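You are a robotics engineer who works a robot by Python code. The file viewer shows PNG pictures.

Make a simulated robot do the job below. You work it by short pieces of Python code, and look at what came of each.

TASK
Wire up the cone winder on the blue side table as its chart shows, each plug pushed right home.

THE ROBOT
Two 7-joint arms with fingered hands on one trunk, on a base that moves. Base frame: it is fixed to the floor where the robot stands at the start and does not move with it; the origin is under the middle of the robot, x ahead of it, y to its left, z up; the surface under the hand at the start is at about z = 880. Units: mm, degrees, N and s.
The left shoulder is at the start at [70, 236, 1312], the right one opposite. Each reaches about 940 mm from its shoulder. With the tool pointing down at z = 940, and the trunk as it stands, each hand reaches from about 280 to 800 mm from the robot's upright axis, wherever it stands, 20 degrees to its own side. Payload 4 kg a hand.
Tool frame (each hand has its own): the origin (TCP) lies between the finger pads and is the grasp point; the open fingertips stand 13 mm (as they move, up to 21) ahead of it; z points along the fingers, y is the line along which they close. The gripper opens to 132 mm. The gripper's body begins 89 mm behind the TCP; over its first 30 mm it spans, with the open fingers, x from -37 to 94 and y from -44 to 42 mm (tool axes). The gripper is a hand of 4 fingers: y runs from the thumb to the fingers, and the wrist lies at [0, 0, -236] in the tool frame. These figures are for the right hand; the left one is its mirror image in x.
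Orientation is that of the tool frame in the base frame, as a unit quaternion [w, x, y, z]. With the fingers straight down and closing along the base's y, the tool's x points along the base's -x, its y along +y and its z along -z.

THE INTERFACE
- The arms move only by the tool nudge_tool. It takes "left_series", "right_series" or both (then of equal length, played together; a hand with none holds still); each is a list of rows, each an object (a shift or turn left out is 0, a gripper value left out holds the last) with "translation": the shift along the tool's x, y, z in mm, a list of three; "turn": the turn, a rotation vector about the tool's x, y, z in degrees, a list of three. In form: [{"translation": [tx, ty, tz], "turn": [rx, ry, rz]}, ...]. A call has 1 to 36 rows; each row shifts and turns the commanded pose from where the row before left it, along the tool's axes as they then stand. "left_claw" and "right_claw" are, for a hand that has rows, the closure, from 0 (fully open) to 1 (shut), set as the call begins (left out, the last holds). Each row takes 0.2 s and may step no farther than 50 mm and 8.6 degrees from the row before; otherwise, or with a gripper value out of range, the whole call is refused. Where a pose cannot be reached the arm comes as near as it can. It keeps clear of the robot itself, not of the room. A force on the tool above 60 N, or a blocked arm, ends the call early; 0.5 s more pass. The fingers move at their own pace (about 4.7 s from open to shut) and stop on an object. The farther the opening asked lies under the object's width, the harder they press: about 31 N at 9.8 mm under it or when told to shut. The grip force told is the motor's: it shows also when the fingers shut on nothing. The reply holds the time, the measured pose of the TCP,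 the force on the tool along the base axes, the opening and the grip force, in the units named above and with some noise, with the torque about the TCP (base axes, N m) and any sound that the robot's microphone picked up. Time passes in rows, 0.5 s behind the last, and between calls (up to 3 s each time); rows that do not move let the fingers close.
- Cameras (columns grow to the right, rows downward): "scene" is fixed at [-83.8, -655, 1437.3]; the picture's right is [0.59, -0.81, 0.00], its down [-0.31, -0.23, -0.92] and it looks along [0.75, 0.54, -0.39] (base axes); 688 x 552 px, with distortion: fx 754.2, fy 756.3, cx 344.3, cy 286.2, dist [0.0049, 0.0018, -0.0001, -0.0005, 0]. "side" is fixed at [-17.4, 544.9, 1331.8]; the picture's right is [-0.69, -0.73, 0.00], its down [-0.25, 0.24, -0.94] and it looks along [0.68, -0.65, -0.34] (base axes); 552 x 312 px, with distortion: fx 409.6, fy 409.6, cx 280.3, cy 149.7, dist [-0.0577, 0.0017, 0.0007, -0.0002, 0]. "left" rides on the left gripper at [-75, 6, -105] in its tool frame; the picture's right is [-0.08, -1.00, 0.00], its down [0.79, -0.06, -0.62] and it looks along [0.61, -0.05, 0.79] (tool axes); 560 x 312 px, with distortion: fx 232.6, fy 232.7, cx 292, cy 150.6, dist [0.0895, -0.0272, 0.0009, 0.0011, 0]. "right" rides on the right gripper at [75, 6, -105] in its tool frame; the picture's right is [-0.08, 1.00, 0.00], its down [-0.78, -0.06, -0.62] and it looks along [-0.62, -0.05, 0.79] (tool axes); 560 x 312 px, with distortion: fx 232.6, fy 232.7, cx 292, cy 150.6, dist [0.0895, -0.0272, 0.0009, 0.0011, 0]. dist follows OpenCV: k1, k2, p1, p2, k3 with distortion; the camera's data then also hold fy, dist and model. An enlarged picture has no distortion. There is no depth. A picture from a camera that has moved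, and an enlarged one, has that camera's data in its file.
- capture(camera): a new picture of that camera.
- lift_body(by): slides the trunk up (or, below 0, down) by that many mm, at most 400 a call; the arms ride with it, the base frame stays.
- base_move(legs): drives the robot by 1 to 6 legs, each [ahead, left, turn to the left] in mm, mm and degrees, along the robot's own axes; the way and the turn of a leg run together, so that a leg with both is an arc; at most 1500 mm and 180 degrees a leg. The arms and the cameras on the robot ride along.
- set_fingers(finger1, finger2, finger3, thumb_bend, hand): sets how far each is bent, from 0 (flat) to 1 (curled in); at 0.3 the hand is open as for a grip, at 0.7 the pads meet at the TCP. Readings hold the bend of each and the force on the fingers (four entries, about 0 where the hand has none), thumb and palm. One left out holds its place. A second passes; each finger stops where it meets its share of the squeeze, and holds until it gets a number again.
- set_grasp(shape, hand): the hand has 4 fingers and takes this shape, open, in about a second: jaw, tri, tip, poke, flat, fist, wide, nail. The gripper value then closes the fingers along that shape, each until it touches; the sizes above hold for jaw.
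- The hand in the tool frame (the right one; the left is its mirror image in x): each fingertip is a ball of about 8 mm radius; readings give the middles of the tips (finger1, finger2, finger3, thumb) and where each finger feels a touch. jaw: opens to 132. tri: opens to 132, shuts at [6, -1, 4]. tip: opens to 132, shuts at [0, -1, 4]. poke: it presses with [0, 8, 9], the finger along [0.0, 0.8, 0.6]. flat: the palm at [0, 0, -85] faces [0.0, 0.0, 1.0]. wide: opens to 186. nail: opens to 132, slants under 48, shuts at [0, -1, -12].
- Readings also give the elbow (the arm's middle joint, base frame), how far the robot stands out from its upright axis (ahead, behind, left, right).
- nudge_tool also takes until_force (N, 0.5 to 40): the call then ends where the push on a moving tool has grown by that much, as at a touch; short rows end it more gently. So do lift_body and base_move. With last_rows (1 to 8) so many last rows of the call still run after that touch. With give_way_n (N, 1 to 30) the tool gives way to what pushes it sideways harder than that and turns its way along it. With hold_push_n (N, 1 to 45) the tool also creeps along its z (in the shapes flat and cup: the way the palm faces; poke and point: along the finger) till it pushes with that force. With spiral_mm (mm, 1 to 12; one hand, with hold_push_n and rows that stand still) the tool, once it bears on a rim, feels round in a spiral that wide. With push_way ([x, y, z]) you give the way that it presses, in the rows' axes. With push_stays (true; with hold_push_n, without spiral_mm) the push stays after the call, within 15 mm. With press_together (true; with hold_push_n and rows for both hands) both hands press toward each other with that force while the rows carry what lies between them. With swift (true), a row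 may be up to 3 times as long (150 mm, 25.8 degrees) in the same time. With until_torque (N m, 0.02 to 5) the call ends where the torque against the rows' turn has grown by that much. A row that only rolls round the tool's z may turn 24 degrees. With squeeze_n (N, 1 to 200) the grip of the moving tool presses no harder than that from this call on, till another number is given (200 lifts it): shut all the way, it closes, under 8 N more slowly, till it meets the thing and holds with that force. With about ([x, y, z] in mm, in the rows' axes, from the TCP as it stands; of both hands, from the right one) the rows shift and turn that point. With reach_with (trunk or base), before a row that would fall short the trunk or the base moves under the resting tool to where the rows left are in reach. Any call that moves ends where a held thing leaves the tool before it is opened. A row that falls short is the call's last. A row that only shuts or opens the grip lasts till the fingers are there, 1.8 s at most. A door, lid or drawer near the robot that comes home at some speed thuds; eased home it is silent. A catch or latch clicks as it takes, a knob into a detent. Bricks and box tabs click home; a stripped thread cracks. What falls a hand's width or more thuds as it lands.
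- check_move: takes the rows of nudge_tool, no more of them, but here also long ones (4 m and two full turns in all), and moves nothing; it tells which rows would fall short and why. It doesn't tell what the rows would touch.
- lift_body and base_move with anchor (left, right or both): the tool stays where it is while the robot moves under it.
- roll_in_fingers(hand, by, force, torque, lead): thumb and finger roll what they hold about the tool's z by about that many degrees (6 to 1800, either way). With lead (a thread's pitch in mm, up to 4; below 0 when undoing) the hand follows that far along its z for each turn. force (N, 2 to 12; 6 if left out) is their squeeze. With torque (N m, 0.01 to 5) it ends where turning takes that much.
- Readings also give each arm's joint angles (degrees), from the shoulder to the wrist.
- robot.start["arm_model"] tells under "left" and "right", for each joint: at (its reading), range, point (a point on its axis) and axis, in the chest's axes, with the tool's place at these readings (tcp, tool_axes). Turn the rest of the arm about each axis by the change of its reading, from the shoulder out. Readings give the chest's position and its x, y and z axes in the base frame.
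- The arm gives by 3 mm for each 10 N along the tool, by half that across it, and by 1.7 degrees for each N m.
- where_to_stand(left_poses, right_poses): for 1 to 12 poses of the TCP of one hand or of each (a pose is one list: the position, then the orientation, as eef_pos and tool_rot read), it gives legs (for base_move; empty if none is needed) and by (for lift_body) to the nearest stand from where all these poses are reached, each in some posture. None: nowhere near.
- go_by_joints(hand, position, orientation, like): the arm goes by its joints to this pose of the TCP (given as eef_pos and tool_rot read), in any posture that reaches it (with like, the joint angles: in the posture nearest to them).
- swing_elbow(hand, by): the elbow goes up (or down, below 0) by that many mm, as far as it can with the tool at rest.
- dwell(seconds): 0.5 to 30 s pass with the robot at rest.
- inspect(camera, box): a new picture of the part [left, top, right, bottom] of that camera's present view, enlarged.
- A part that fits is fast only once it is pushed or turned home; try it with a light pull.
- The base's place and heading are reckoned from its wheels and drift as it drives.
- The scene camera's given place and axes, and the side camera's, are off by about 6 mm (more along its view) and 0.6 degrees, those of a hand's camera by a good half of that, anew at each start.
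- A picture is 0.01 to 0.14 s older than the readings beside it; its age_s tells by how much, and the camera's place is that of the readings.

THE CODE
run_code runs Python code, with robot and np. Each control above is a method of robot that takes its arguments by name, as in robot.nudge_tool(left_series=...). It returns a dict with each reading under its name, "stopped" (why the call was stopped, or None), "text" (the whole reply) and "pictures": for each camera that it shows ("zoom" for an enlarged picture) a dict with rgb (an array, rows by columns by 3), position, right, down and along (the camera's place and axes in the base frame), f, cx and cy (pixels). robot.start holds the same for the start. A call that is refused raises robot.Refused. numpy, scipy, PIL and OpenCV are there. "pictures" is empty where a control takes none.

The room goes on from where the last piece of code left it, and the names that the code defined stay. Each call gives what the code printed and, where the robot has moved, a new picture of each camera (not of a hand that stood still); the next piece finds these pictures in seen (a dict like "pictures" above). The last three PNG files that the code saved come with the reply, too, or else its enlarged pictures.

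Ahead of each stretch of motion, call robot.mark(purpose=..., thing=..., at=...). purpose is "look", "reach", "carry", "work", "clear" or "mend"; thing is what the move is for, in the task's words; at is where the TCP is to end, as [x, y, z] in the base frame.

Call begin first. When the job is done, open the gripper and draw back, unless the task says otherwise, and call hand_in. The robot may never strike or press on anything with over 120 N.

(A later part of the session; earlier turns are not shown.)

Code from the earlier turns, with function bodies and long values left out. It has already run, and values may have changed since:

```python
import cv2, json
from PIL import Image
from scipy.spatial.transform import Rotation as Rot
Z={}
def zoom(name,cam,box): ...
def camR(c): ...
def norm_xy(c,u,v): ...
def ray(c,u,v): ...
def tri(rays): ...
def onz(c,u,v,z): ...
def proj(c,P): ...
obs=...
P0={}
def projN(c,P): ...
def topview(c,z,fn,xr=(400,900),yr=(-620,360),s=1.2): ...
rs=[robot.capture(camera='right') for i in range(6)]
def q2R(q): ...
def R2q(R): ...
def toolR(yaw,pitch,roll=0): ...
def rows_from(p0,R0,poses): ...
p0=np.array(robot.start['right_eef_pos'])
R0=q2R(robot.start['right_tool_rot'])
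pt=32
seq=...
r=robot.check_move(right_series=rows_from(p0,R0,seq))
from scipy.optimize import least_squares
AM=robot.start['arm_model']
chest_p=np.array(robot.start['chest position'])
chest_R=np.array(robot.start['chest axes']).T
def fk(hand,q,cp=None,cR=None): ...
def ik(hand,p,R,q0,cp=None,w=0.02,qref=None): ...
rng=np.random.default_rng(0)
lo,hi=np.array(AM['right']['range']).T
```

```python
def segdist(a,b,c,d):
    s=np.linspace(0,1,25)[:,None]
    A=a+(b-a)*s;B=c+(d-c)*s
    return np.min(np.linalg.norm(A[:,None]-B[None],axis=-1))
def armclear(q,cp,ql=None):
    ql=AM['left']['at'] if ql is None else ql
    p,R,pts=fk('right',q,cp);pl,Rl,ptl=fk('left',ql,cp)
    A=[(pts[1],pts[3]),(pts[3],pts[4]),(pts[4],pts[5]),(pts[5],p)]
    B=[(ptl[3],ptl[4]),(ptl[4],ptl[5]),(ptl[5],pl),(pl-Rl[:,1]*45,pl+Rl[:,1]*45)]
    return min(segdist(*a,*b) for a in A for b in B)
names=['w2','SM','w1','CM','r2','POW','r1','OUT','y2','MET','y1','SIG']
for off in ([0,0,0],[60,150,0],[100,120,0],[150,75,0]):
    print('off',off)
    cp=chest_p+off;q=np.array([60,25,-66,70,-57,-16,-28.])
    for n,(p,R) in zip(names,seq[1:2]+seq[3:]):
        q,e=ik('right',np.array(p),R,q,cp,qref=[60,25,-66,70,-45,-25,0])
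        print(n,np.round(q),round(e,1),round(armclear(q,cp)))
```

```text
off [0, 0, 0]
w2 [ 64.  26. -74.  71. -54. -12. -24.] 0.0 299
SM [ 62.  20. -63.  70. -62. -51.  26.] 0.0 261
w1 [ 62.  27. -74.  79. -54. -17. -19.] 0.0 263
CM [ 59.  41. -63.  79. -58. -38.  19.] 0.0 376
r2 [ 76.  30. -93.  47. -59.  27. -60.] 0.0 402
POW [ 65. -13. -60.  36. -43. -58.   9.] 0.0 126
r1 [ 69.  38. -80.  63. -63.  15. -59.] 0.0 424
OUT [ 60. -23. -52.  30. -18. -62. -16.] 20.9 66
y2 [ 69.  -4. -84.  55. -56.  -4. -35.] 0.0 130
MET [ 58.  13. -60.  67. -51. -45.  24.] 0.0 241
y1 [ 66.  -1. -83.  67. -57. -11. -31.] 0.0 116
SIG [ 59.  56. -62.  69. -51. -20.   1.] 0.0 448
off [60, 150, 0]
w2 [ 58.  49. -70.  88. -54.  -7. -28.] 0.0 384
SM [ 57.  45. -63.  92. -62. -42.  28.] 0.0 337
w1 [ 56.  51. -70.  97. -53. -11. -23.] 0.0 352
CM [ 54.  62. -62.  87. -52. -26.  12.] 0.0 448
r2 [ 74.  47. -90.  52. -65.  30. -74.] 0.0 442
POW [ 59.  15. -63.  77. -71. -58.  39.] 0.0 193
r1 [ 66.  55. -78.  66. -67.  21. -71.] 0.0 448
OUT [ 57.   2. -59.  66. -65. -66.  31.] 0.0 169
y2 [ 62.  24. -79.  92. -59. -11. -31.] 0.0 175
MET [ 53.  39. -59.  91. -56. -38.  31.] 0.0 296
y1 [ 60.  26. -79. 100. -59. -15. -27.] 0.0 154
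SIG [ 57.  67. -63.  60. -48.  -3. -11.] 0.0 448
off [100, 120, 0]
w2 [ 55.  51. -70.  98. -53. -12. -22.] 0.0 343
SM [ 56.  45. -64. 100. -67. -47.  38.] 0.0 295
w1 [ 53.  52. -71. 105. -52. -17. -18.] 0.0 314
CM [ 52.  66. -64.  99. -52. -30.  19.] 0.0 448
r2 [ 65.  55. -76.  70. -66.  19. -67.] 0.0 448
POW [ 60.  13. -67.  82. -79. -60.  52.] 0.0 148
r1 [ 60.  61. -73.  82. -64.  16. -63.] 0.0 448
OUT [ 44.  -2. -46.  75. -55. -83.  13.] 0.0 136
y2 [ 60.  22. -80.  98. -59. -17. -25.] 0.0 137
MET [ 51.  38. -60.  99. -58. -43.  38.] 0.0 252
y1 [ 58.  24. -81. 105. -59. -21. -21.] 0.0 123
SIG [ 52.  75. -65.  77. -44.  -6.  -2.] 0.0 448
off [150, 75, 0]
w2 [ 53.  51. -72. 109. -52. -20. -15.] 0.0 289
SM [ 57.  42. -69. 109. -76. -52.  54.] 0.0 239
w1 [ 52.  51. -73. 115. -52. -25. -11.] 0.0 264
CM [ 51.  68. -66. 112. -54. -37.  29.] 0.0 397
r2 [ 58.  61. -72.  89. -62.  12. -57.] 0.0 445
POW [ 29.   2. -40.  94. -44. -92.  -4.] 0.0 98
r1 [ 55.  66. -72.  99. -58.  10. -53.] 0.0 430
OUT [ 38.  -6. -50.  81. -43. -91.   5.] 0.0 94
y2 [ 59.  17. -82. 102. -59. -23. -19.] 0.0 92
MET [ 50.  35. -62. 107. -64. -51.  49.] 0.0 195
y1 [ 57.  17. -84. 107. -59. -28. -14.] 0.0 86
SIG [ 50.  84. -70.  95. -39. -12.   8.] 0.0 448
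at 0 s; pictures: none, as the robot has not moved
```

```python
chest_p0=chest_p.copy();chest_R0=chest_R.copy()
for off in ([20,60,20],[0,80,25],[0,60,30],[20,90,18]):
    print('off',off)
    Rz=Rot.from_euler('z',off[2],degrees=True).as_matrix()
    chest_R=Rz@chest_R0;cp=Rz@chest_p0+[off[0],off[1],0];q=np.array([60,25,-66,70,-57,-16,-28.])
    print('left',fk('left',AM['left']['at'],cp)[0],fk('left',AM['left']['at'],cp)[2][1])
    for n,(p,R) in zip(names,seq[1:2]+seq[3:]):
        q,e=ik('right',np.array(p),R,q,cp,qref=[60,25,-66,70,-45,-25,0])
        print(n,np.round(q),round(e,1),round(armclear(q,cp)),np.round(fk('right',q,cp)[2][3]))
chest_R=chest_R0
```

```text
off [20, 60, 20]
left [ 363.62  278.71 1186.11] [   5.14  305.2  1312.38]
w2 [ 50.  67. -68.  99. -45. -10. -15.] 0.0 448 [ 397. -382. 1218.]
SM [ 53.  61. -62. 100. -64. -43.  45.] 0.0 413 [ 418. -354. 1206.]
w1 [ 49.  67. -69. 106. -44. -15. -12.] 0.0 422 [ 393. -384. 1217.]
CM [ 50.  83. -70. 101. -44. -26.  30.] 0.0 448 [ 340. -437. 1276.]
r2 [ 56.  73. -73.  75. -57.  23. -59.] 0.0 448 [ 384. -401. 1246.]
POW [ 60.  28. -61.  78. -77. -57.  54.] 0.0 279 [ 480. -169. 1164.]
r1 [ 52.  79. -73.  86. -51.  21. -53.] 0.0 448 [ 357. -424. 1260.]
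OUT [ 58.  14. -54.  65. -71. -66.  43.] 0.0 251 [ 470.  -88. 1148.]
y2 [ 59.  37. -74.  95. -56. -15. -23.] 0.0 251 [ 471. -222. 1166.]
MET [ 48.  54. -57.  98. -55. -41.  45.] 0.0 374 [ 426. -324. 1174.]
y1 [ 57.  38. -75. 102. -56. -19. -19.] 0.0 224 [ 466. -228. 1159.]
SIG [ 51.  94. -81.  82. -30.  -1.  14.] 0.0 448 [ 292. -463. 1314.]
off [0, 80, 25]
left [ 323.25  327.83 1186.11] [ -36.17  322.98 1312.38]
w2 [ 49.  75. -70.  98. -40.  -5. -16.] 0.0 448 [ 387. -362. 1244.]
SM [ 51.  70. -63. 100. -58. -38.  43.] 0.0 448 [ 406. -341. 1233.]
w1 [ 48.  76. -71. 105. -39. -10. -12.] 0.0 448 [ 384. -366. 1246.]
CM [ 51.  90. -75.  98. -38. -20.  29.] 0.0 448 [ 334. -408. 1301.]
r2 [ 54.  78. -74.  70. -54.  29. -61.] 0.0 448 [ 383. -370. 1260.]
POW [ 59.  37. -61.  82. -75. -54.  54.] 0.0 335 [ 476. -167. 1173.]
r1 [ 50.  85. -75.  83. -47.  27. -54.] 0.0 448 [ 355. -393. 1279.]
OUT [ 60.  24. -58.  69. -74. -60.  50.] 0.0 298 [ 477.  -86. 1163.]
y2 [ 57.  46. -72.  98. -54. -13. -24.] 0.0 308 [ 463. -218. 1176.]
MET [ 47.  64. -58.  99. -50. -35.  46.] 0.0 436 [ 418. -315. 1203.]
y1 [ 55.  47. -72. 105. -54. -17. -20.] 0.0 280 [ 458. -225. 1172.]
SIG [ 52.  98. -87.  76. -26.   5.  15.] 0.0 448 [ 299. -425. 1324.]
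off [0, 60, 30]
left [ 300.42  335.06 1186.11] [ -57.21  298.9  1312.38]
w2 [ 48.  81. -73. 102. -35.  -5. -12.] 0.0 448 [ 406. -369. 1264.]
SM [ 50.  76. -66. 104. -57. -38.  48.] 0.0 448 [ 425. -348. 1251.]
w1 [ 47.  82. -74. 109. -34. -10.  -9.] 0.0 448 [ 404. -371. 1265.]
CM [ 52.  96. -81. 102. -35. -21.  33.] 0.0 448 [ 349. -413. 1322.]
r2 [ 49.  86. -76.  77. -45.  30. -54.] 0.0 448 [ 391. -384. 1282.]
POW [ 58.  42. -61.  85. -77. -53.  60.] 0.0 356 [ 495. -172. 1180.]
r1 [ 48.  92. -79.  88. -38.  27. -48.] 0.0 448 [ 368. -401. 1304.]
OUT [ 60.  28. -59.  72. -77. -58.  57.] 0.0 319 [ 496.  -89. 1169.]
y2 [ 55.  51. -71. 101. -53. -14. -21.] 0.0 327 [ 480. -223. 1181.]
MET [ 46.  69. -60. 103. -48. -35.  51.] 0.0 448 [ 438. -323. 1222.]
y1 [ 53.  51. -71. 107. -52. -18. -17.] 0.0 299 [ 476. -229. 1177.]
SIG [ 56. 104. -96.  81. -21.   4.  19.] 0.0 448 [ 309. -431. 1341.]
off [20, 90, 18]
left [ 371.04  296.59 1186.11] [  13.71  335.57 1312.38]
w2 [ 51.  67. -68.  97. -45.  -7. -18.] 0.0 448 [ 381. -365. 1220.]
SM [ 52.  62. -62.  99. -62. -41.  41.] 0.0 424 [ 401. -342. 1209.]
w1 [ 50.  68. -69. 104. -44. -12. -14.] 0.0 434 [ 376. -369. 1220.]
CM [ 50.  83. -69.  97. -44. -23.  26.] 0.0 448 [ 326. -416. 1274.]
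r2 [ 59.  70. -74.  69. -60.  25. -64.] 0.0 448 [ 380. -374. 1244.]
POW [ 59.  29. -62.  80. -75. -56.  52.] 0.0 282 [ 470. -166. 1164.]
r1 [ 53.  77. -73.  82. -54.  23. -58.] 0.0 448 [ 349. -399. 1256.]
OUT [ 59.  16. -57.  67. -72. -63.  45.] 0.0 249 [ 468.  -85. 1152.]
y2 [ 58.  38. -74.  96. -56. -14. -25.] 0.0 258 [ 459. -217. 1168.]
MET [ 48.  55. -57.  98. -54. -38.  42.] 0.0 384 [ 411. -313. 1178.]
y1 [ 57.  40. -74. 103. -56. -18. -21.] 0.0 232 [ 453. -225. 1162.]
SIG [ 50.  91. -78.  76. -32.   2.  10.] 0.0 448 [ 287. -437. 1303.]
at 0 s; pictures: none, as the robot has not moved
```

```python
SC=robot.start['pictures']['scene'];SD=robot.start['pictures']['side']
def zoomat(name,cam,P,z=6,c=None):
    c={'scene':SC,'side':SD}.get(cam) if c is None else c
    u,v=proj(c,P);H,W=c['rgb'].shape[:2];w,h=W/z/2*0.92,H/z/2*0.92
    u=np.clip(u,w,W-w);v=np.clip(v,h,H-h)
    return zoom(name,cam,[int(round(u-w)),int(round(v-h)),int(round(u+w)),int(round(v+h))])
socks=['charge','out','power','lamp','meter','pedal','smotor','cmotor','signal']
for k in socks:
    zoomat('S_sc_'+k,'scene',P0[k]);zoomat('S_sd_'+k,'side',P0[k])
robot.mark(purpose='reach',thing='white plug',at=[678,-44,885])
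last=robot.set_grasp(shape='tip',hand='right');print(last['text'])
zoom('sc_hand2','scene',[375,70,625,290])
zoom('sd_hand2','side',[210,0,400,130])
```

```text
t: 0.9
left_eef_pos: [402.4, 86.2, 1184.9]
left_tool_rot: [-0.001, 0.0, 1.0, 0.001]
left_ft_force: [0.8, 0.1, -0.2]
left_moment: [0.01, -0.01, 0.02]
left_width: 132.2
left_finger_force: 0.2
left_shape: jaw
left_bend: [0.3, 0.3, 0.3, 0.3]
left_finger forces: [0.0, 0.0, 0.0, 0.0, 0.0, 0.1]
left_fingertips: [[-23.0, 74.3, 5.7], [-0.6, 73.8, 4.7], [23.2, 74.1, 5.1], [0.4, -76.1, 4.4]]
left_joint angles: [125.6, 28.1, -94.6, 121.8, -83.7, 33.1, -85.8]
left_elbow: [333.8, 370.2, 1498.5]
right_eef_pos: [513.4, -395.9, 1212.9]
right_tool_rot: [0.0, 0.0, 1.0, 0.0]
right_ft_force: [-0.6, 0.2, 0.5]
right_moment: [0.02, 0.0, -0.02]
right_width: 132.1
right_finger_force: 0.1
right_shape: tip
right_bend: [0.03, 0.3, 0.03, 0.27]
right_finger forces: [0.0, 0.0, 0.0, 0.1, 0.1, 0.0]
right_fingertips: [[23.1, 100.7, -10.9], [0.5, 72.9, 5.2], [-23.6, 101.0, -11.7], [0.0, -76.1, 4.9]]
right_joint angles: [-23.9, 143.1, 21.3, 97.0, -67.8, 44.8, 38.1]
right_elbow: [210.9, -435.0, 1562.5]
trunk travel left (down, up): [-791.0, 149.0]
robot x, y, heading: [-2.0, 0.8, 0.1]
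stands out: [570.0, 288.0, 434.0, 517.0]
chest position: [4.2, -1.0, 1312.1]
chest axes: [[1.0, 0.0, -0.0033], [0.0, 1.0, 0.0008], [0.0033, -0.0008, 1.0]]
at 1 s; pictures: scene, side, 050_zoom.png, 052_zoom.png, 053_zoom.png
```

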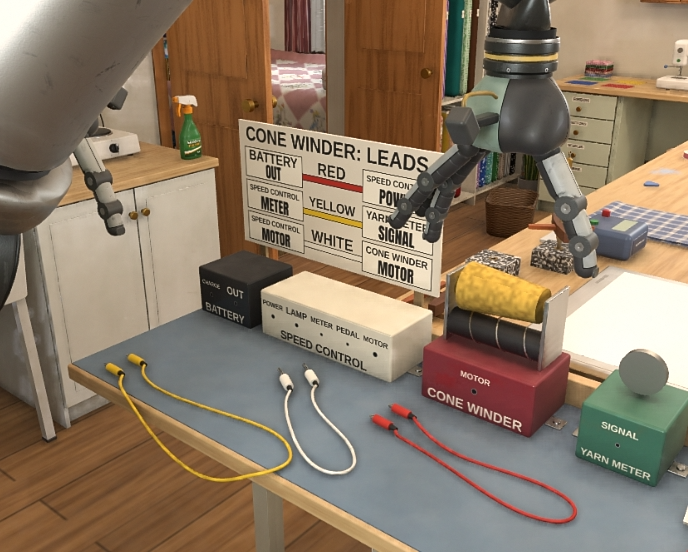

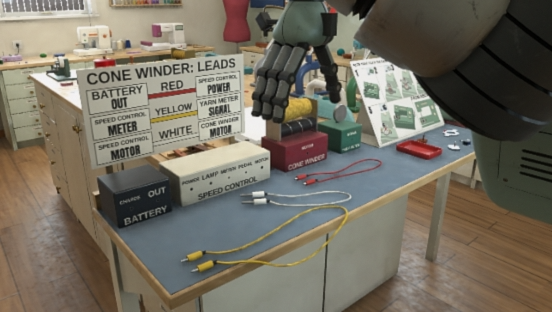

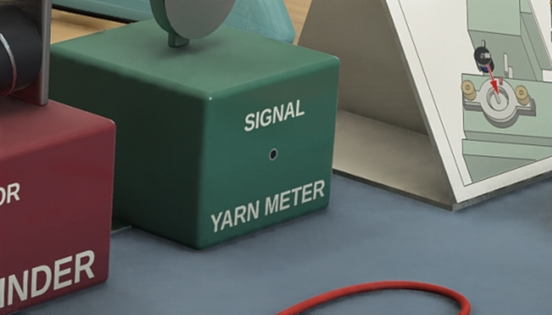

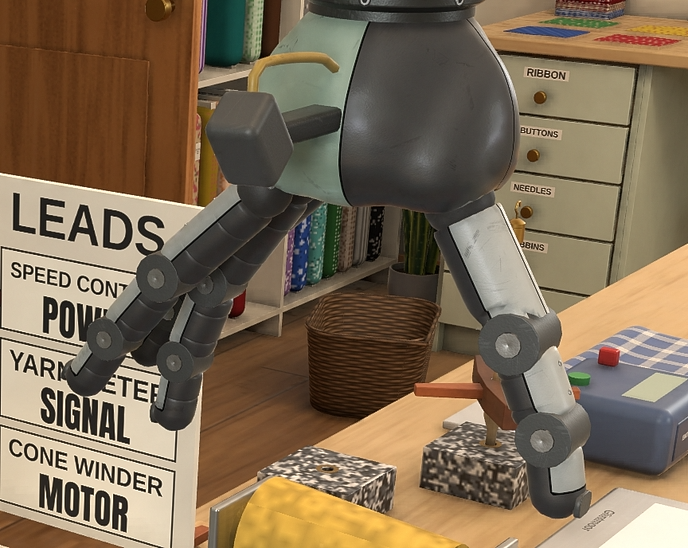

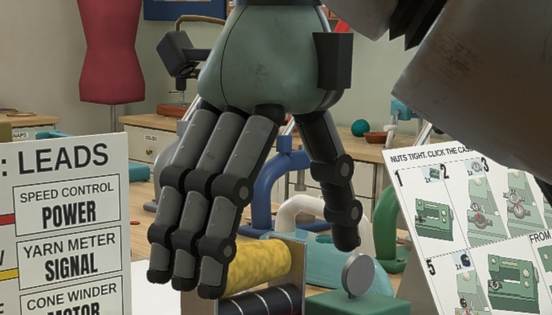

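```python
PT=20;RL=20;YAW=-3.25
seq=[([680,-41,892],toolR(55,PT)),([714,-277,922],toolR(YAW,PT,RL)),
([646,-22,892],toolR(55,PT)),([724,-110,922],toolR(YAW,PT,RL)),([643,-195,892],toolR(81,PT)),([737,184,922],toolR(YAW,PT,RL)),([682,-200,892],toolR(81,PT)),([736,99,922],toolR(YAW,PT,RL)),
([526,212,892],toolR(86,PT)),([730,-6,922],toolR(YAW,PT,RL)),([565,210,892],toolR(86,PT)),([704,-473,922],toolR(YAW,PT,RL))]
names=['w2','CM','w1','SM','r1','OUT','r2','POW','y1','MET','y2','SIG']
for off in ([15,50,18],[30,30,18]):
    print('off',off)
    Rz=Rot.from_euler('z',off[2],degrees=True).as_matrix()
    chest_R=Rz@chest_R0;cp=Rz@chest_p0+[off[0],off[1],0];q=np.array([60,25,-66,70,-57,-16,-28.])
    for n,(p,R) in zip(names,seq):
        q,e=ik('right',np.array(p),R,q,cp,qref=[55,55,-70,85,-45,-10,0])
        print(n,np.round(q),round(e,1),round(armclear(q,cp)),np.round(fk('right',q,cp)[2][3]))
    qa,e=ik('right',np.array([620,-90,1030]),toolR(35,PT),[50,67,-68,99,-45,-10,-15],cp);print(qa)
    for s in np.linspace(0,1,11):
        qq=np.array(AM['right']['at'])*(1-s)+qa*s;p,R,pts=fk('right',qq,cp);print(round(s,1),p,R[:,2])
chest_R=chest_R0
def hole_center(c,guess,rad=None,dbg=None):
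    # dark hole with a lighter ring: radial search for the strongest dark->light edge, then ellipse fit
    g=cv2.GaussianBlur(c['rgb'].astype(np.float32).mean(2),(0,0),0.7)
    from scipy.ndimage import map_coordinates
    ctr=np.array(guess,float)
    for it in range(4):
        pts=[]
        rr=np.arange(0.25*rad,1.7*rad,0.1)
        for a in np.linspace(0,2*np.pi,48,endpoint=False):
            d=np.array([np.cos(a),np.sin(a)]);v=map_coordinates(g,[ctr[1]+rr*d[1],ctr[0]+rr*d[0]],order=3,prefilter=False)
            dv=np.gradient(v);th=0.45*dv.max();i=np.argmax(dv>th)
            while i+1<len(dv) and dv[i+1]>=dv[i]: i+=1
            pts.append(ctr+rr[i]*d)
        e=cv2.fitEllipse(np.array(pts,np.float32));ctr=np.array(e[0])
    return ctr,e
def crop(c,ctr,e=None,h=20,s=5):
    x0,y0=int(ctr[0])-h,int(ctr[1])-h
    M=np.array([[s,0,-x0*s],[0,s,-y0*s]],float)
    im=cv2.warpAffine(np.ascontiguousarray(c['rgb']),M,(int(2*h*s),int(2*h*s)),flags=cv2.INTER_CUBIC)
    if e is not None: cv2.ellipse(im,(((e[0][0]-x0)*s,(e[0][1]-y0)*s),(e[1][0]*s,e[1][1]*s),e[2]),(0,255,0),1)
    return im
HR={'charge':3.0,'out':3.0,'power':3.0,'lamp':3.0,'meter':2.0,'pedal':2.0,'smotor':3.4,'cmotor':3.4,'signal':2.0}
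OBS=[];tiles=[[],[]]
for k in socks:
    for j,(pre,cam) in enumerate((('S_sc_','scene'),('S_sd_','side'))):
        c=Z[pre+k];rad=HR[k]*c['f']/((P0[k]-c['position'])@c['along'])
        n0,u0,v0=obs[k][j];o,d=ray(Z[n0],u0,v0)
        ctr,e=hole_center(c,proj(c,o+900*d),rad);tiles[j].append(crop(c,ctr,e,s=3))
        OBS.append(dict(lm=k,cam=cam,c={a:b for a,b in c.items() if a!='rgb'},uv=ctr,shot=None))
        print(k,cam,ctr,np.array(e[1])/rad*HR[k])
Image.fromarray(np.vstack([np.hstack(t) for t in tiles])).save('holes.png')
```

```text
off [15, 50, 18]
w2 [ 64.  54. -75.  89. -64. -12. -10.] 0.0 415 [ 434. -339. 1222.]
CM [ 53.  79. -66.  85. -51.   3.  28.] 0.0 448 [ 336. -446. 1266.]
w1 [ 63.  55. -74.  97. -64. -16.  -4.] 0.0 380 [ 430. -344. 1218.]
SM [ 56.  63. -63.  91. -57. -14.  41.] 0.0 448 [ 397. -387. 1223.]
r1 [ 62.  71. -75.  86. -65.   7. -50.] 0.0 448 [ 375. -416. 1253.]
OUT [ 65.  22. -64.  67. -63. -33.  49.] 0.0 295 [ 478. -157. 1182.]
r2 [ 67.  65. -78.  75. -67.  10. -55.] 0.0 448 [ 401. -391. 1250.]
POW [ 62.  35. -64.  78. -64. -29.  50.] 0.0 333 [ 468. -235. 1186.]
y1 [ 69.  26. -83.  93. -68. -17.  -9.] 0.0 178 [ 483. -175. 1199.]
MET [ 59.  50. -63.  88. -62. -22.  47.] 0.0 397 [ 438. -320. 1199.]
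y2 [ 70.  25. -83.  85. -67. -13. -15.] 0.0 211 [ 486. -169. 1206.]
SIG [ 55.  80. -68.  51. -57.  25.   0.] 0.0 448 [ 335. -448. 1270.]
[ 71.38  66.43 -63.67 115.23 -83.81 -12.58  28.  ]
0.0 [ 622.12 -166.83 1216.26] [ 0.  0. -1.]
0.1 [ 622.2  -244.31 1221.65] [ 0.09  0.01 -1.  ]
0.2 [ 611.52 -304.3  1207.63] [ 0.14  0.03 -0.99]
0.3 [ 597.86 -341.52 1177.44] [ 0.17  0.07 -0.98]
0.4 [ 587.05 -353.74 1137.51] [ 0.18  0.1  -0.98]
0.5 [ 582.24 -341.88 1095.57] [ 0.18  0.15 -0.97]
0.6 [ 583.89 -309.57 1058.74] [ 0.17  0.18 -0.97]
0.7 [ 590.57 -262.24 1032.18] [ 0.17  0.21 -0.96]
0.8 [ 600.05 -206.1  1018.55] [ 0.18  0.22 -0.96]
0.9 [ 610.29 -147.06 1018.21] [ 0.22  0.22 -0.95]
1.0 [ 620.  -90. 1030.] [ 0.28  0.2  -0.94]
off [30, 30, 18]
w2 [ 64.  53. -75.  92. -64. -14.  -6.] 0.0 391 [ 452. -354. 1218.]
CM [ 52.  80. -66.  91. -49.   1.  32.] 0.0 448 [ 346. -470. 1270.]
w1 [ 63.  53. -75.  99. -65. -18.  -0.] 0.0 356 [ 449. -356. 1214.]
SM [ 56.  63. -63.  95. -58. -16.  45.] 0.0 448 [ 413. -405. 1220.]
r1 [ 61.  72. -74.  92. -64.   5. -46.] 0.0 448 [ 387. -438. 1252.]
OUT [ 64.  20. -64.  68. -64. -35.  51.] 0.0 275 [ 491. -165. 1179.]
r2 [ 65.  66. -77.  81. -66.   8. -51.] 0.0 448 [ 411. -416. 1248.]
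POW [ 62.  33. -64.  80. -64. -31.  53.] 0.0 310 [ 484. -245. 1182.]
y1 [ 69.  23. -83.  93. -68. -18.  -6.] 0.0 157 [ 498. -176. 1196.]
MET [ 59.  49. -64.  90. -62. -25.  51.] 0.0 373 [ 455. -334. 1196.]
y2 [ 70.  22. -83.  85. -67. -15. -12.] 0.0 191 [ 501. -173. 1204.]
SIG [ 51.  85. -70.  64. -51.  23.   9.] 0.0 448 [ 325. -483. 1285.]
[ 74.17  64.77 -67.11 118.35 -84.   -13.22  33.21]
0.0 [ 637.12 -186.83 1216.26] [ 0.  0. -1.]
0.1 [ 635.31 -265.91 1220.28] [ 0.08  0.01 -1.  ]
0.2 [ 622.58 -325.69 1203.99] [ 0.13  0.04 -0.99]
0.3 [ 607.25 -360.78 1171.25] [ 0.16  0.07 -0.99]
0.4 [ 595.36 -369.26 1129.31] [ 0.16  0.11 -0.98]
0.5 [ 589.85 -352.73 1086.52] [ 0.16  0.16 -0.97]
0.6 [ 590.8  -315.66 1050.25] [ 0.15  0.2  -0.97]
0.7 [ 596.42 -264.36 1025.45] [ 0.15  0.22 -0.96]
0.8 [ 604.28 -205.68 1014.24] [ 0.17  0.23 -0.96]
0.9 [ 612.44 -145.92 1016.32] [ 0.21  0.22 -0.95]
1.0 [ 620.01  -90.   1029.99] [ 0.28  0.2  -0.94]
charge scene [341.02 276.95] [3.75 6.47]
charge side [278.04 152.42] [5.36 6.85]
out scene [341.01 276.96] [3.87 6.47]
out side [277.49 151.14] [5.2  6.64]
power scene [343.2  279.06] [4.3  6.51]
power side [276.98 154.33] [5.44 6.79]
lamp scene [343.85 277.49] [4.33 6.47]
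lamp side [274.67 154.66] [5.35 6.67]
meter scene [342.86 279.42] [3.13 4.45]
meter side [275.48 154.07] [3.7  4.68]
pedal scene [343.69 278.03] [3.21 4.47]
pedal side [275.64 152.18] [3.51 4.59]
smotor scene [340.58 277.03] [5.3 7.5]
smotor side [275.64 152.21] [5.62 7.52]
cmotor scene [343.44 279.55] [5.64 7.64]
cmotor side [275.4  155.32] [4.53 7.01]
signal scene [343.47 277.59] [3.62 5.  ]
signal side [272.84 153.84] [2.25 3.92]
at 1 s; pictures: holes.png
```

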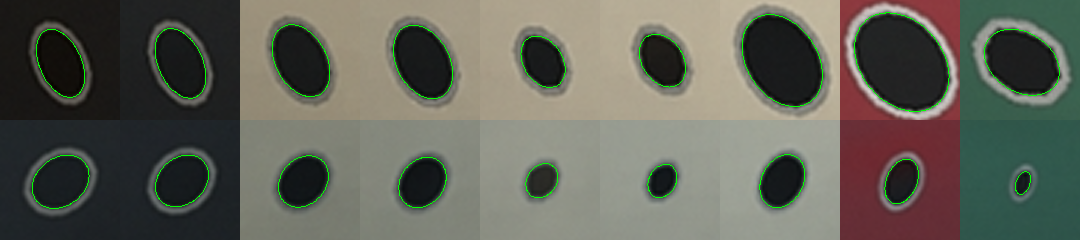

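```python
robot.mark(purpose='reach',thing='white plug',at=[680,-41,892])
last=robot.base_move(legs=[[22,48,18]]);print(last['text'])
chest_p=np.array(last['chest position']);chest_R=np.array(last['chest axes']).T
```

```text
t: 2.8
left_eef_pos: [369.1, 253.6, 1183.2]
left_tool_rot: [-0.001, -0.153, 0.988, 0.001]
left_ft_force: [-0.1, -0.7, 0.3]
left_moment: [0.0, 0.01, 0.01]
left_width: 132.2
left_finger_force: 0.1
left_shape: jaw
left_bend: [0.3, 0.3, 0.3, 0.3]
left_finger forces: [0.1, 0.1, 0.0, 0.0, 0.0, 0.0]
left_fingertips: [[-23.0, 74.3, 5.7], [-0.6, 73.8, 4.7], [23.2, 74.1, 5.1], [0.4, -76.1, 4.4]]
left_joint angles: [125.6, 28.2, -94.6, 121.9, -83.7, 33.1, -85.6]
left_elbow: [218.4, 504.3, 1497.8]
right_eef_pos: [623.3, -170.7, 1214.2]
right_tool_rot: [-0.001, -0.15, 0.989, 0.001]
right_ft_force: [0.1, -0.1, -0.3]
right_moment: [0.01, 0.01, 0.01]
right_width: 132.0
right_finger_force: 0.0
right_shape: tip
right_bend: [0.02, 0.3, 0.02, 0.3]
right_finger forces: [0.0, 0.0, 0.1, 0.0, 0.0, 0.0]
right_fingertips: [[23.6, 102.0, -12.1], [0.5, 72.9, 5.2], [-23.5, 102.1, -12.1], [0.0, -76.1, 4.9]]
right_joint angles: [-24.0, 143.2, 21.3, 97.0, -67.8, 44.8, 38.1]
right_elbow: [345.7, -303.4, 1559.8]
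trunk travel left (down, up): [-791.0, 149.0]
robot x, y, heading: [13.9, 46.5, 17.7]
stands out: [570.0, 288.0, 436.0, 516.0]
chest position: [18.2, 50.7, 1311.7]
chest axes: [[0.9536, 0.3012, -0.0034], [-0.3012, 0.9536, 0.0], [0.0032, 0.001, 1.0]]
at 3 s; pictures: scene, right, left, side
```

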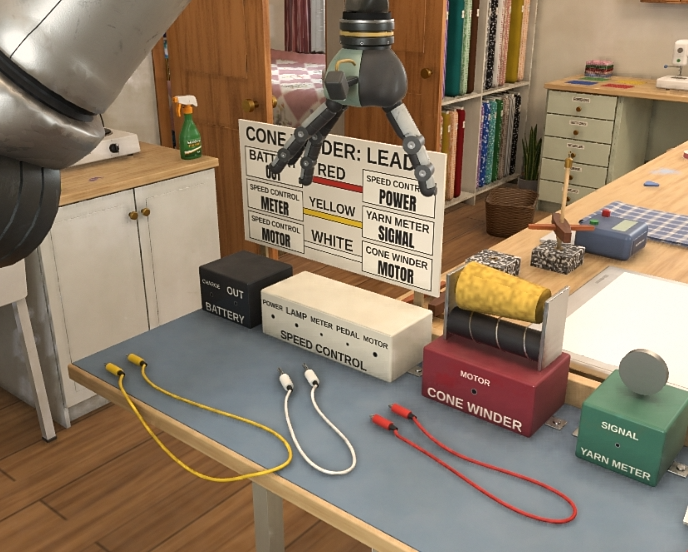

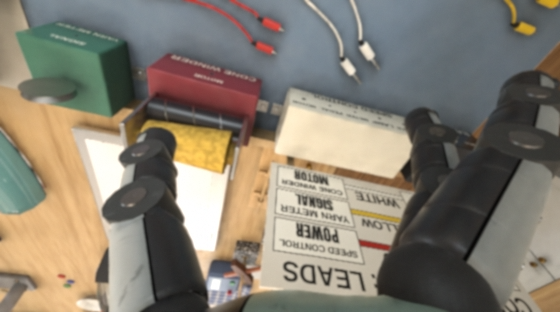

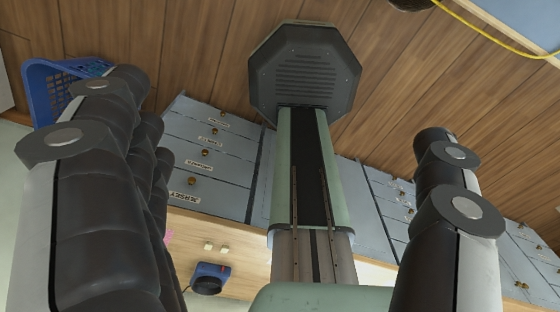

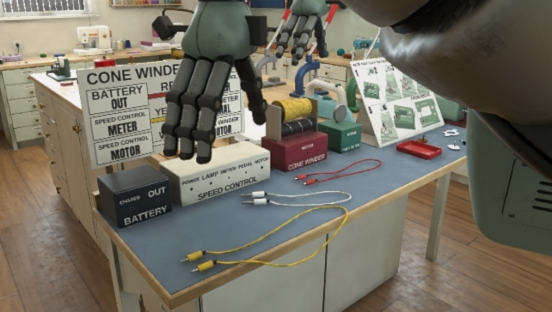

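```python
SHOTS={}
def shot(name,r=None):
    r=last if r is None else r
    c=robot.capture(camera='right')['pictures']['right']
    p=np.array(r['right_eef_pos']);R=q2R(r['right_tool_rot'])
    SHOTS[name]=dict(c=c,p=p,R=R,tips=np.array(r['right_fingertips']))
    print(name,'cam in tool',R.T@(c['position']-p),Rot.from_matrix(R.T@camR(c)).as_rotvec(degrees=True))
    return c
c=shot('s1')
zoom('s1_a','right',[290,35,400,115])
zoom('s1_b','right',[185,5,295,85])
qa,e=ik('right',np.array([630,-100,1015]),toolR(50,PT),[60,60,-70,100,-60,-10,-5]);print(qa,e)
robot.mark(purpose='reach',thing='white plug',at=[680,-41,892])
last=robot.go_by_joints(hand='right',position=[630,-100,1015],orientation=R2q(toolR(50,PT)),like=[float(v) for v in qa]);print(last['text'])
```

```text
s1 cam in tool [  74.41    6.32 -103.76] [-28.95 -31.22  90.33]
[ 70.69  67.8  -65.6  109.13 -78.42  -6.98   5.61] 0.0033588032396107592
t: 7.5
left_eef_pos: [369.7, 252.6, 1184.1]
left_tool_rot: [-0.002, -0.152, 0.988, 0.0]
left_ft_force: [-1.5, -0.6, 0.3]
left_moment: [0.01, 0.02, 0.02]
left_width: 132.2
left_finger_force: 0.0
left_shape: jaw
left_bend: [0.3, 0.3, 0.3, 0.3]
left_finger forces: [0.0, 0.0, 0.0, 0.1, 0.0, 0.0]
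left_fingertips: [[-23.0, 74.3, 5.7], [-0.6, 73.8, 4.7], [23.2, 74.1, 5.1], [0.4, -76.1, 4.4]]
left_joint angles: [125.7, 28.2, -94.5, 121.9, -83.7, 33.2, -85.7]
left_elbow: [218.1, 505.3, 1497.5]
right_eef_pos: [629.8, -99.9, 1014.3]
right_tool_rot: [0.156, -0.414, 0.894, 0.075]
right_ft_force: [-1.5, 0.6, 0.0]
right_moment: [-0.01, -0.03, 0.02]
right_width: 132.0
right_finger_force: 0.0
right_shape: tip
right_bend: [0.02, 0.3, 0.02, 0.3]
right_finger forces: [0.1, 0.0, 0.0, 0.0, 0.0, 0.0]
right_fingertips: [[23.6, 102.0, -12.1], [0.5, 72.9, 5.2], [-23.5, 102.1, -12.1], [0.0, -76.1, 4.9]]
right_joint angles: [71.6, 68.1, -66.3, 110.1, -78.5, -6.7, 6.6]
right_elbow: [390.6, -406.2, 1272.7]
trunk travel left (down, up): [-791.0, 149.0]
robot x, y, heading: [13.9, 46.5, 17.7]
stands out: [600.0, 288.0, 434.0, 626.0]
chest position: [19.0, 48.8, 1311.6]
chest axes: [[0.9536, 0.301, -0.0032], [-0.301, 0.9536, 0.001], [0.0034, 0.0, 1.0]]
at 8 s; pictures: scene, right, side, 058_zoom.png, 059_zoom.png
```

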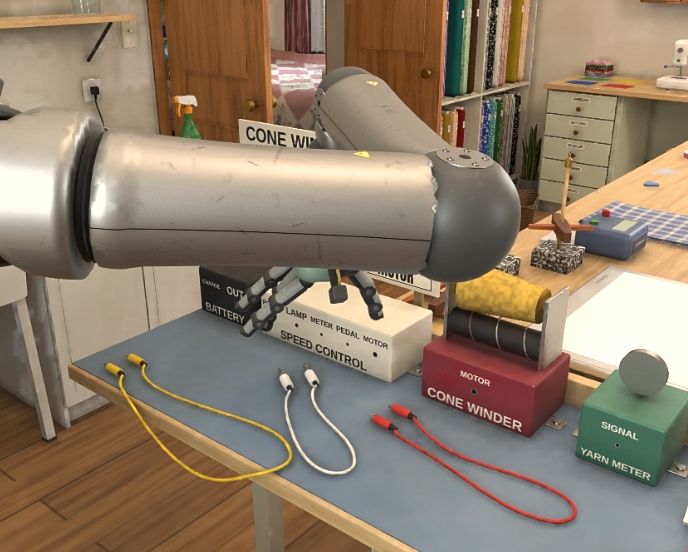

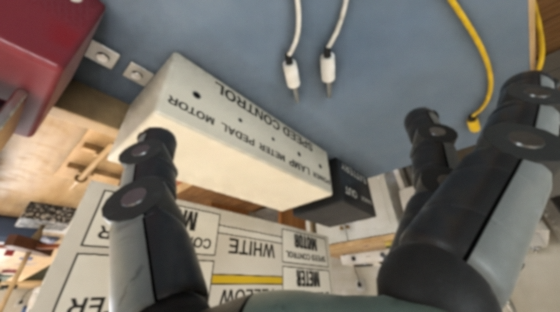

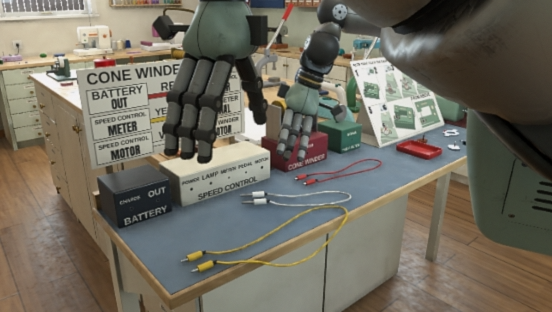

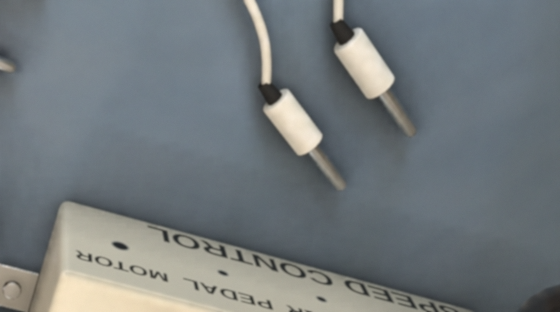

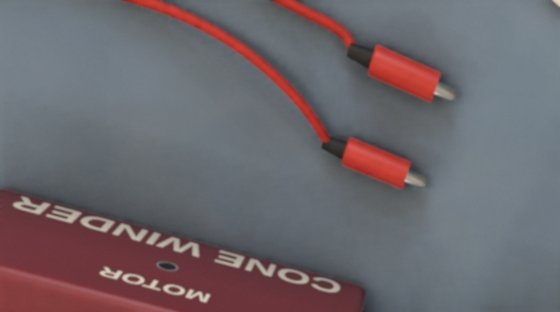

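```python
c=shot('s2')
SHOTS['s0']=dict(c=robot.start['pictures']['right'],p=np.array(robot.start['right_eef_pos']),R=q2R(robot.start['right_tool_rot']))
s=SHOTS['s0'];print(s['R'].T@(s['c']['position']-s['p']),Rot.from_matrix(s['R'].T@camR(s['c'])).as_rotvec(degrees=True))
def zoomuv(name,cam,u,v,z=6):
    W,H={'scene':(688,552),'side':(552,312),'right':(560,312)}[cam];w,h=W/z/2*0.92,H/z/2*0.92
    u=np.clip(u,w,W-w);v=np.clip(v,h,H-h)
    return zoom(name,cam,[int(round(u-w)),int(round(v-h)),int(round(u+w)),int(round(v+h))])
def nob(c): return {a:b for a,b in c.items() if a!='rgb'}
def find_hole(cz,g,rad,search):
    im=cz['rgb'].astype(np.float32).mean(2)
    d=cv2.GaussianBlur(im,(0,0),rad*0.45)-cv2.GaussianBlur(im,(0,0),rad*1.1)
    yy,xx=np.mgrid[:im.shape[0],:im.shape[1]]
    d[(xx-g[0])**2+(yy-g[1])**2>search**2]=1e9
    y,x=np.unravel_index(np.argmin(d),d.shape)
    return hole_center(cz,(x,y),rad)
def add_socks(sh,uvs,search=12):
    c=SHOTS[sh]['c'];tiles=[]
    global OBS
    for k,(u,v) in uvs.items():
        cz=zoomuv(sh+'_'+k,'right',u,v);o,d=ray(c,u,v)
        rad=(HR[k]+0.2)*cz['f']/((P0[k]-cz['position'])@cz['along'])
        ctr,e=find_hole(cz,proj(cz,o+300*d),rad,search);tiles.append(crop(cz,ctr,e,h=50,s=2))
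        OBS=[o for o in OBS if not(o['lm']==k and o['shot']==sh)]
        OBS.append(dict(lm=k,cam='right',c=nob(cz),uv=ctr,shot=sh));print(k,ctr,np.array(e[1])/rad*(HR[k]+0.2),cz['position'])
    Image.fromarray(np.hstack(tiles)).save('holes.png')
add_socks('s2',{'smotor':(196.5,95),'pedal':(240,120),'meter':(273,139),'lamp':(299.5,154),'power':(320,166),'out':(343,179)})
zoomuv('s2_w','right',311,74,4.6)
Image.fromarray(cv2.resize(Z['s2_w']['rgb'],None,fx=2,fy=2,interpolation=cv2.INTER_CUBIC)).save('w.png')
```

```text
s2 cam in tool [  74.9     6.15 -105.73] [-28.91 -31.21  90.53]
[  73.4    7.  -105.6] [-28.99 -31.1   90.62]
smotor [277.24 156.19] [5.25 8.53] [ 556.6 -177.4 1088.2]
pedal [278.57 156.25] [2.92 4.7 ] [ 556.6 -177.4 1088.2]
meter [278.86 155.65] [2.73 4.49] [ 556.6 -177.4 1088.2]
lamp [277.19 155.55] [3.51 6.54] [ 556.6 -177.4 1088.2]
power [282.28 156.97] [3.22 6.71] [ 556.6 -177.4 1088.2]
out [309.16 156.33] [3.76 5.61] [ 556.6 -177.4 1088.2]
at 8 s; pictures: holes.png, w.png
```

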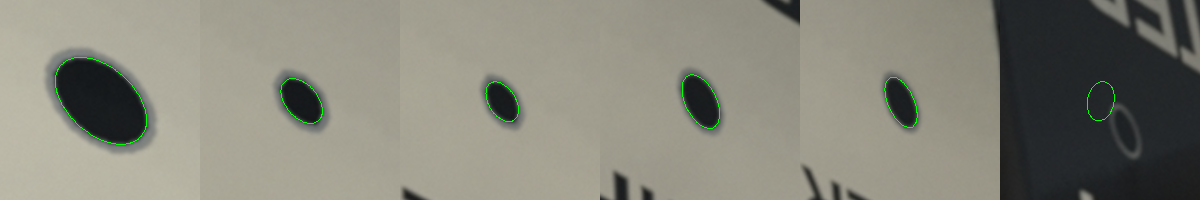

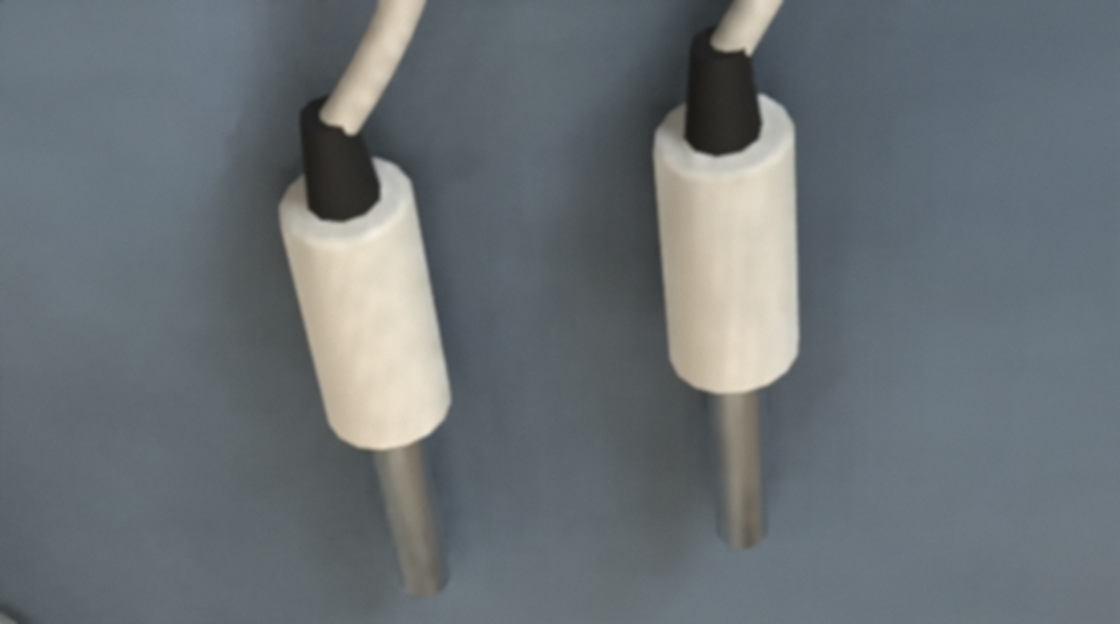

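```python
from scipy.ndimage import map_coordinates
OBS=[o for o in OBS if not(o['lm']=='out' and o['shot']=='s2')]
OBS.append(dict(lm='out',cam='right',c=nob(Z['s2_out']),uv=np.array([309-50+126/2,156-50+131.5/2]),shot='s2'))
for k,n,g,rad in [('smotor','s1_a',(121,246),6),('pedal','s1_a',(223,273),3.5),('meter','s1_a',(322,298.5),3.5),('cmotor','s1_b',(167.5,266.5),6)]:
    ctr,e=hole_center(Z[n],g,rad);print(k,ctr);OBS.append(dict(lm=k,cam='right',c=nob(Z[n]),uv=ctr,shot='s1'))
MP=np.array([74.6,6.2,-105.3]);MR=Rot.from_rotvec([-28.95,-31.17,90.52],degrees=True).as_matrix()
DIM={'w':dict(rp=3.17,Lp=30,rb=7.5,Lb=28,r1=4.1,r2=3.0,Lr=10),'r':dict(rp=2.75,Lp=9.5,rb=6.5,Lb=28,r1=4.1,r2=3.0,Lr=10),'y':dict(rp=1.75,Lp=14,rb=6.5,Lb=28,r1=4.1,r2=3.0,Lr=10)}
TH=np.linspace(0,2*np.pi,48,endpoint=False)
def plug_parts(F,a,D):
    a=a/np.linalg.norm(a);u=np.cross(a,[0.01,0.02,1.]);u/=np.linalg.norm(u);v=np.cross(a,u)
    C=np.cos(TH)[:,None]*u+np.sin(TH)[:,None]*v
    def part(prof): return np.vstack([F+a*s+C*r for s,r in prof])
    ch=D.get('ch',1.0);cb=D.get('cb',0.6)
    return [part([(0,D['rp']),(D['Lp']-ch,D['rp']),(D['Lp'],D['rp']*0.6)]),part([(0,D['rb']),(-D['Lb']+cb,D['rb']),(-D['Lb'],D['rb']-cb)]),part([(-D['Lb'],D['r1']),(-D['Lb']-D['Lr'],D['r2'])])]
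def dirof(yaw,el):
    y,e=np.radians([yaw,el]);return np.array([np.cos(y)*np.cos(e),np.sin(y)*np.cos(e),np.sin(e)])
def hulls(c,F,a,D): return [cv2.convexHull(projN(c,P).astype(np.float32))[:,0] for P in plug_parts(F,a,D)]
def edge_meas(c,rgb,F,a,D,rng_px=5,step=3,mask=None,ming=4):
    H=hulls(c,F,a,D);im=cv2.GaussianBlur(rgb.astype(np.float32),(0,0),0.8);out=[]
    for j,h in enumerate(H):
        hh=np.vstack([h,h[:1]]);L=np.r_[0,np.cumsum(np.linalg.norm(np.diff(hh,axis=0),axis=1))];ctr=h.mean(0)
        for s in np.arange(0,L[-1],step):
            i=min(np.searchsorted(L,s,side='right')-1,len(h)-1);t=(hh[i+1]-hh[i])/(L[i+1]-L[i]);p=hh[i]+t*(s-L[i]);n=np.array([t[1],-t[0]])
            if n@(p-ctr)<0:n=-n
            if any(cv2.pointPolygonTest(H[k],(float(p[0]),float(p[1])),True)>-3 for k in range(3) if k!=j):continue
            if not(rng_px+1<p[0]<im.shape[1]-rng_px-2 and rng_px+1<p[1]<im.shape[0]-rng_px-2):continue
            if mask is not None and mask(p,j):continue
            rr=np.arange(-rng_px-.5,rng_px+.51,0.5)
            V=np.stack([map_coordinates(im[...,k],[p[1]+rr*n[1],p[0]+rr*n[0]],order=3,prefilter=False) for k in range(3)],1)
            g=np.linalg.norm(np.gradient(V,0.5,axis=0),axis=1);m=np.argmax(g)
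            if m<=1 or m>=len(rr)-2 or g[m]<ming:continue
            dd=0.5*(g[m-1]-g[m+1])/(g[m-1]-2*g[m]+g[m+1]-1e-9)
            q=p+n*(rr[m]+dd*0.5);out.append([j,*q,*n])
    return np.array(out).reshape(-1,5)
def edge_res(c,F,a,D,E):
    r=np.zeros(len(E))
    for j,P in enumerate(plug_parts(F,a,D)):
        m=E[:,0]==j
        if m.any():
            uv=projN(c,P);r[m]=(E[m,1:3]*E[m,3:5]).sum(1)-(E[m,3:5]@uv.T).max(1)
    return r
def overlay(c,rgb,plugs,E=None,s=2,pts=()):
    M=np.array([[s,0,0],[0,s,0]],float)
    im=cv2.warpAffine(np.ascontiguousarray(rgb),M,(int(rgb.shape[1]*s),int(rgb.shape[0]*s)),flags=cv2.INTER_CUBIC)
    for F,a,D in plugs:
        for h in hulls(c,F,a,D): cv2.polylines(im,[np.round(h*s*16).astype(np.int32)],True,(0,255,0),1,cv2.LINE_AA,4)
    if E is not None:
        for e in E: cv2.circle(im,(int(round(e[1]*s)),int(round(e[2]*s))),1,(255,0,255),-1)
    for P in pts:
        u=projN(c,P)*s
        if u.ndim==1: cv2.drawMarker(im,(int(round(u[0])),int(round(u[1]))),(0,255,255),cv2.MARKER_CROSS,12,1)
        else: cv2.polylines(im,[np.round(cv2.convexHull(u.astype(np.float32))[:,0]*16).astype(np.int32)],True,(0,255,255),1,cv2.LINE_AA,4)
    return im
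X={'scene':np.zeros(6),'side':np.zeros(6),'mount':np.zeros(6)}
for k in socks: X['L_'+k]=P0[k].copy()
def rv(v): return cv2.Rodrigues(np.radians(np.array(v,float)))[0]
def toolpose(sh,X):
    s=SHOTS[sh]
    if 'Rm' not in s:
        R2=camR(s['c'])@MR.T;s['Rm']=Rot.from_matrix([s['R'],R2]).mean().as_matrix();s['pm']=0.6*s['p']+0.4*(s['c']['position']-s['Rm']@MP)
    d=X.get('T_'+sh,np.zeros(6));return s['pm']+d[:3],rv(d[3:])@s['Rm']
def setcam(c,p,R):
    o={k:v for k,v in c.items() if k!='rgb'};o.update(position=p,right=R[:,0],down=R[:,1],along=R[:,2]);return o
def cal(c,cam,sh=None,X_=None):
    X_=X if X_ is None else X_
    if cam=='right':
        p,R=toolpose(sh,X_) if sh is not None else (np.zeros(3),np.eye(3));m=X_['mount']
        return setcam(c,p+R@(MP+m[:3]),R@rv(m[3:])@MR)
    d=X_[cam];return setcam(c,c['position']+d[:3],rv(d[3:])@camR(c))
EOBS=[]   # plug outline observations
TOBS=[]   # fingertip outline observations
def plugpose(name,sh,X_):
    v=X_[name]
    if name.startswith('G_'):   # held: in a level frame riding on the tool
        p,R=toolpose(sh,X_);B=R@toolR(0,PT).T
        return p+B@v[:3],B@dirof(v[3],v[4])
    return v[:3],dirof(v[3],v[4])
def dims(kind,X_):
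    D=dict(DIM[kind])
    if 'D_'+kind in X_: D.update(zip(['rp','Lp','rb','Lb','r1','r2','Lr'],X_['D_'+kind]))
    return D
EXTRA=[]
def resid(X_,free=None):
    r=[X_['scene']/[6,6,6,.6,.6,.6],X_['side']/[6,6,6,.6,.6,.6],X_['mount']/[2.5,2.5,2.5,.3,.3,.3]]
    for k in X_:
        if k.startswith('T_'): r.append(X_[k]/[.5,.5,.5,.1,.1,.1])
        if k.startswith('D_'): r.append((X_[k]-[DIM[k[2:]][n] for n in ['rp','Lp','rb','Lb','r1','r2','Lr']])/1.0)
    for o in OBS: r.append((projN(cal(o['c'],o['cam'],o['shot'],X_),X_['L_'+o['lm']])-o['uv'])/o.get('sig',0.5))
    zs=np.array([X_['L_'+k][2] for k in socks]);r.append((zs-zs.mean())/0.1)
    for o in EOBS:
        if free is not None and o['plug'] not in free: continue
        F,a=plugpose(o['plug'],o['shot'],X_);e=edge_res(cal(o['c'],o['cam'],o['shot'],X_),F,a,dims(o['kind'],X_),o['E'])
        e=np.sign(e)*np.sqrt(np.log1p(e*e));r.append(e*0.5)
    for f in EXTRA: r.append(np.atleast_1d(f(X_)))
    return np.concatenate(r)
SIG={}
def solve(free=None,verbose=False):
    free=list(X) if free is None else free
    sz=np.cumsum([0]+[len(X[k]) for k in free])
    def un(x):
        X_=dict(X);X_.update({k:x[sz[i]:sz[i+1]] for i,k in enumerate(free)});return X_
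    x0=np.concatenate([X[k] for k in free])
    def jac(x):
        f0=resid(un(x),free);J=np.zeros((len(f0),len(x)))
        for i in range(len(x)):
            d=x.copy();d[i]+=1e-4;J[:,i]=(resid(un(d),free)-f0)/1e-4
        return J
    s=least_squares(lambda x:resid(un(x),free),x0,jac=jac,max_nfev=12,ftol=1e-4)
    X.update(un(s.x));sd=np.sqrt(np.diag(np.linalg.pinv(s.jac.T@s.jac)))
    for i,k in enumerate(free):
        SIG[k]=sd[sz[i]:sz[i+1]]
        if verbose: print(k,X[k],'+-',SIG[k])
    print('cost',round(2*s.cost,1),len(s.fun))
X['T_s1']=np.zeros(6);X['T_s2']=np.zeros(6)
import time;t0=time.time();solve(verbose=True);print(time.time()-t0)
P1={}
for k,o in obs.items():
    P1[k],e=tri([ray(cal(Z[n],'scene' if n.startswith('sc') else 'side'),u,v) for n,u,v in o]);print(k,P1[k],np.round(e,2))
for k in ['w1','w2','r1','r2','y1','y2']:
    a=P1[k+'tip']-P1[k+'end'];a/=np.linalg.norm(a);D=DIM[k[0]];mid=(P1[k+'tip']+P1[k+'end'])/2
    X['P_'+k]=np.r_[mid+a*((D['Lp']+38)/2-D['Lp']),np.degrees(np.arctan2(a[1],a[0])),0]
pl=lambda k:(*plugpose('P_'+k,None,X),dims(k[0],X))
Image.fromarray(np.vstack([overlay(cal(Z[n],'right',sh),Z[n]['rgb'],[pl(k) for k in ks],s=1.5) for n,sh,ks in [('s2_w','s2',['w1','w2']),('s1_a','s1',['w1','w2']),('s1_b','s1',['r1','r2'])]])).save('w.png')
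```

```text
smotor [119.74 245.4 ]
pedal [222.48 272.59]
meter [321.01 298.76]
cmotor [166.9  265.81]
scene [-3.94 -1.74  1.73 -0.07  0.11 -0.04] +- [4.68 3.27 5.03 0.14 0.33 0.2 ]
side [-2.58 -8.53 -0.55 -0.17  0.23 -0.15] +- [4.73 3.34 5.01 0.11 0.35 0.21]
mount [-0.28  2.67 -0.82 -0.3  -0.24  0.17] +- [1.63 1.8  2.14 0.16 0.16 0.24]
L_charge [749.81 235.34 918.18] +- [2.33 2.23 2.36]
L_out [746.44 175.33 918.17] +- [2.12 2.12 2.36]
L_power [744.77  90.59 918.16] +- [1.88 2.03 2.36]
L_lamp [741.84  38.72 918.14] +- [1.76 2.   2.36]
L_meter [738.87 -13.26 918.14] +- [1.67 1.99 2.36]
L_pedal [735.89 -65.16 918.16] +- [1.6  1.98 2.36]
L_smotor [ 732.98 -117.06  918.15] +- [1.57 1.97 2.36]
L_cmotor [ 723.43 -282.73  918.18] +- [1.72 2.1  2.36]
L_signal [ 712.36 -477.15  918.17] +- [2.21 2.38 2.36]
T_s1 [ 0.08  0.19  0.03  0.05 -0.02  0.01] +- [0.48 0.48 0.48 0.09 0.1  0.09]
T_s2 [-0.03 -0.12 -0.04 -0.01  0.   -0.04] +- [0.48 0.48 0.48 0.09 0.1  0.09]
cost 8.8 95
0.9993247985839844
charge [750.06 235.26 917.95] [0.14 0.14]
out [746.67 175.36 918.02] [0.15 0.15]
power [744.77  90.47 918.15] [0.29 0.15 0.15]
lamp [741.72  38.52 918.19] [0.17 0.17]
meter [738.81 -13.25 918.09] [0.14 0.14]
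pedal [735.87 -65.28 918.09] [0.16 0.16]
smotor [ 732.83 -117.28  918.14] [0.16 0.16]
cmotor [ 723.24 -282.76  918.15] [0.12 0.12]
signal [ 712.28 -477.22  918.17] [0.18 0.18]
y1tip [519.13 235.68 883.84] [0.12 0.12]
y2tip [558.08 232.86 883.78] [0.09 0.09]
y1end [515.15 184.95 883.27] [0.33 0.33]
y2end [554.6  181.98 883.51] [0.45 0.45]
w1tip [662.2    9.29 885.13] [0.02 0.02]
w2tip [694.31 -12.6  885.  ] [0.14 0.14]
w1end [624.07 -46.35 884.79] [0.35 0.35]
w2end [655.7  -68.41 884.92] [0.23 0.23]
r1tip [ 637.12 -174.49  883.76] [0.18 0.18]
r2tip [ 674.58 -180.49  884.27] [0.01 0.01]
r1end [ 629.24 -220.85  884.69] [0.41 0.41]
r2end [ 667.38 -226.51  884.19] [0.38 0.38]
at 8 s; pictures: w.png
```

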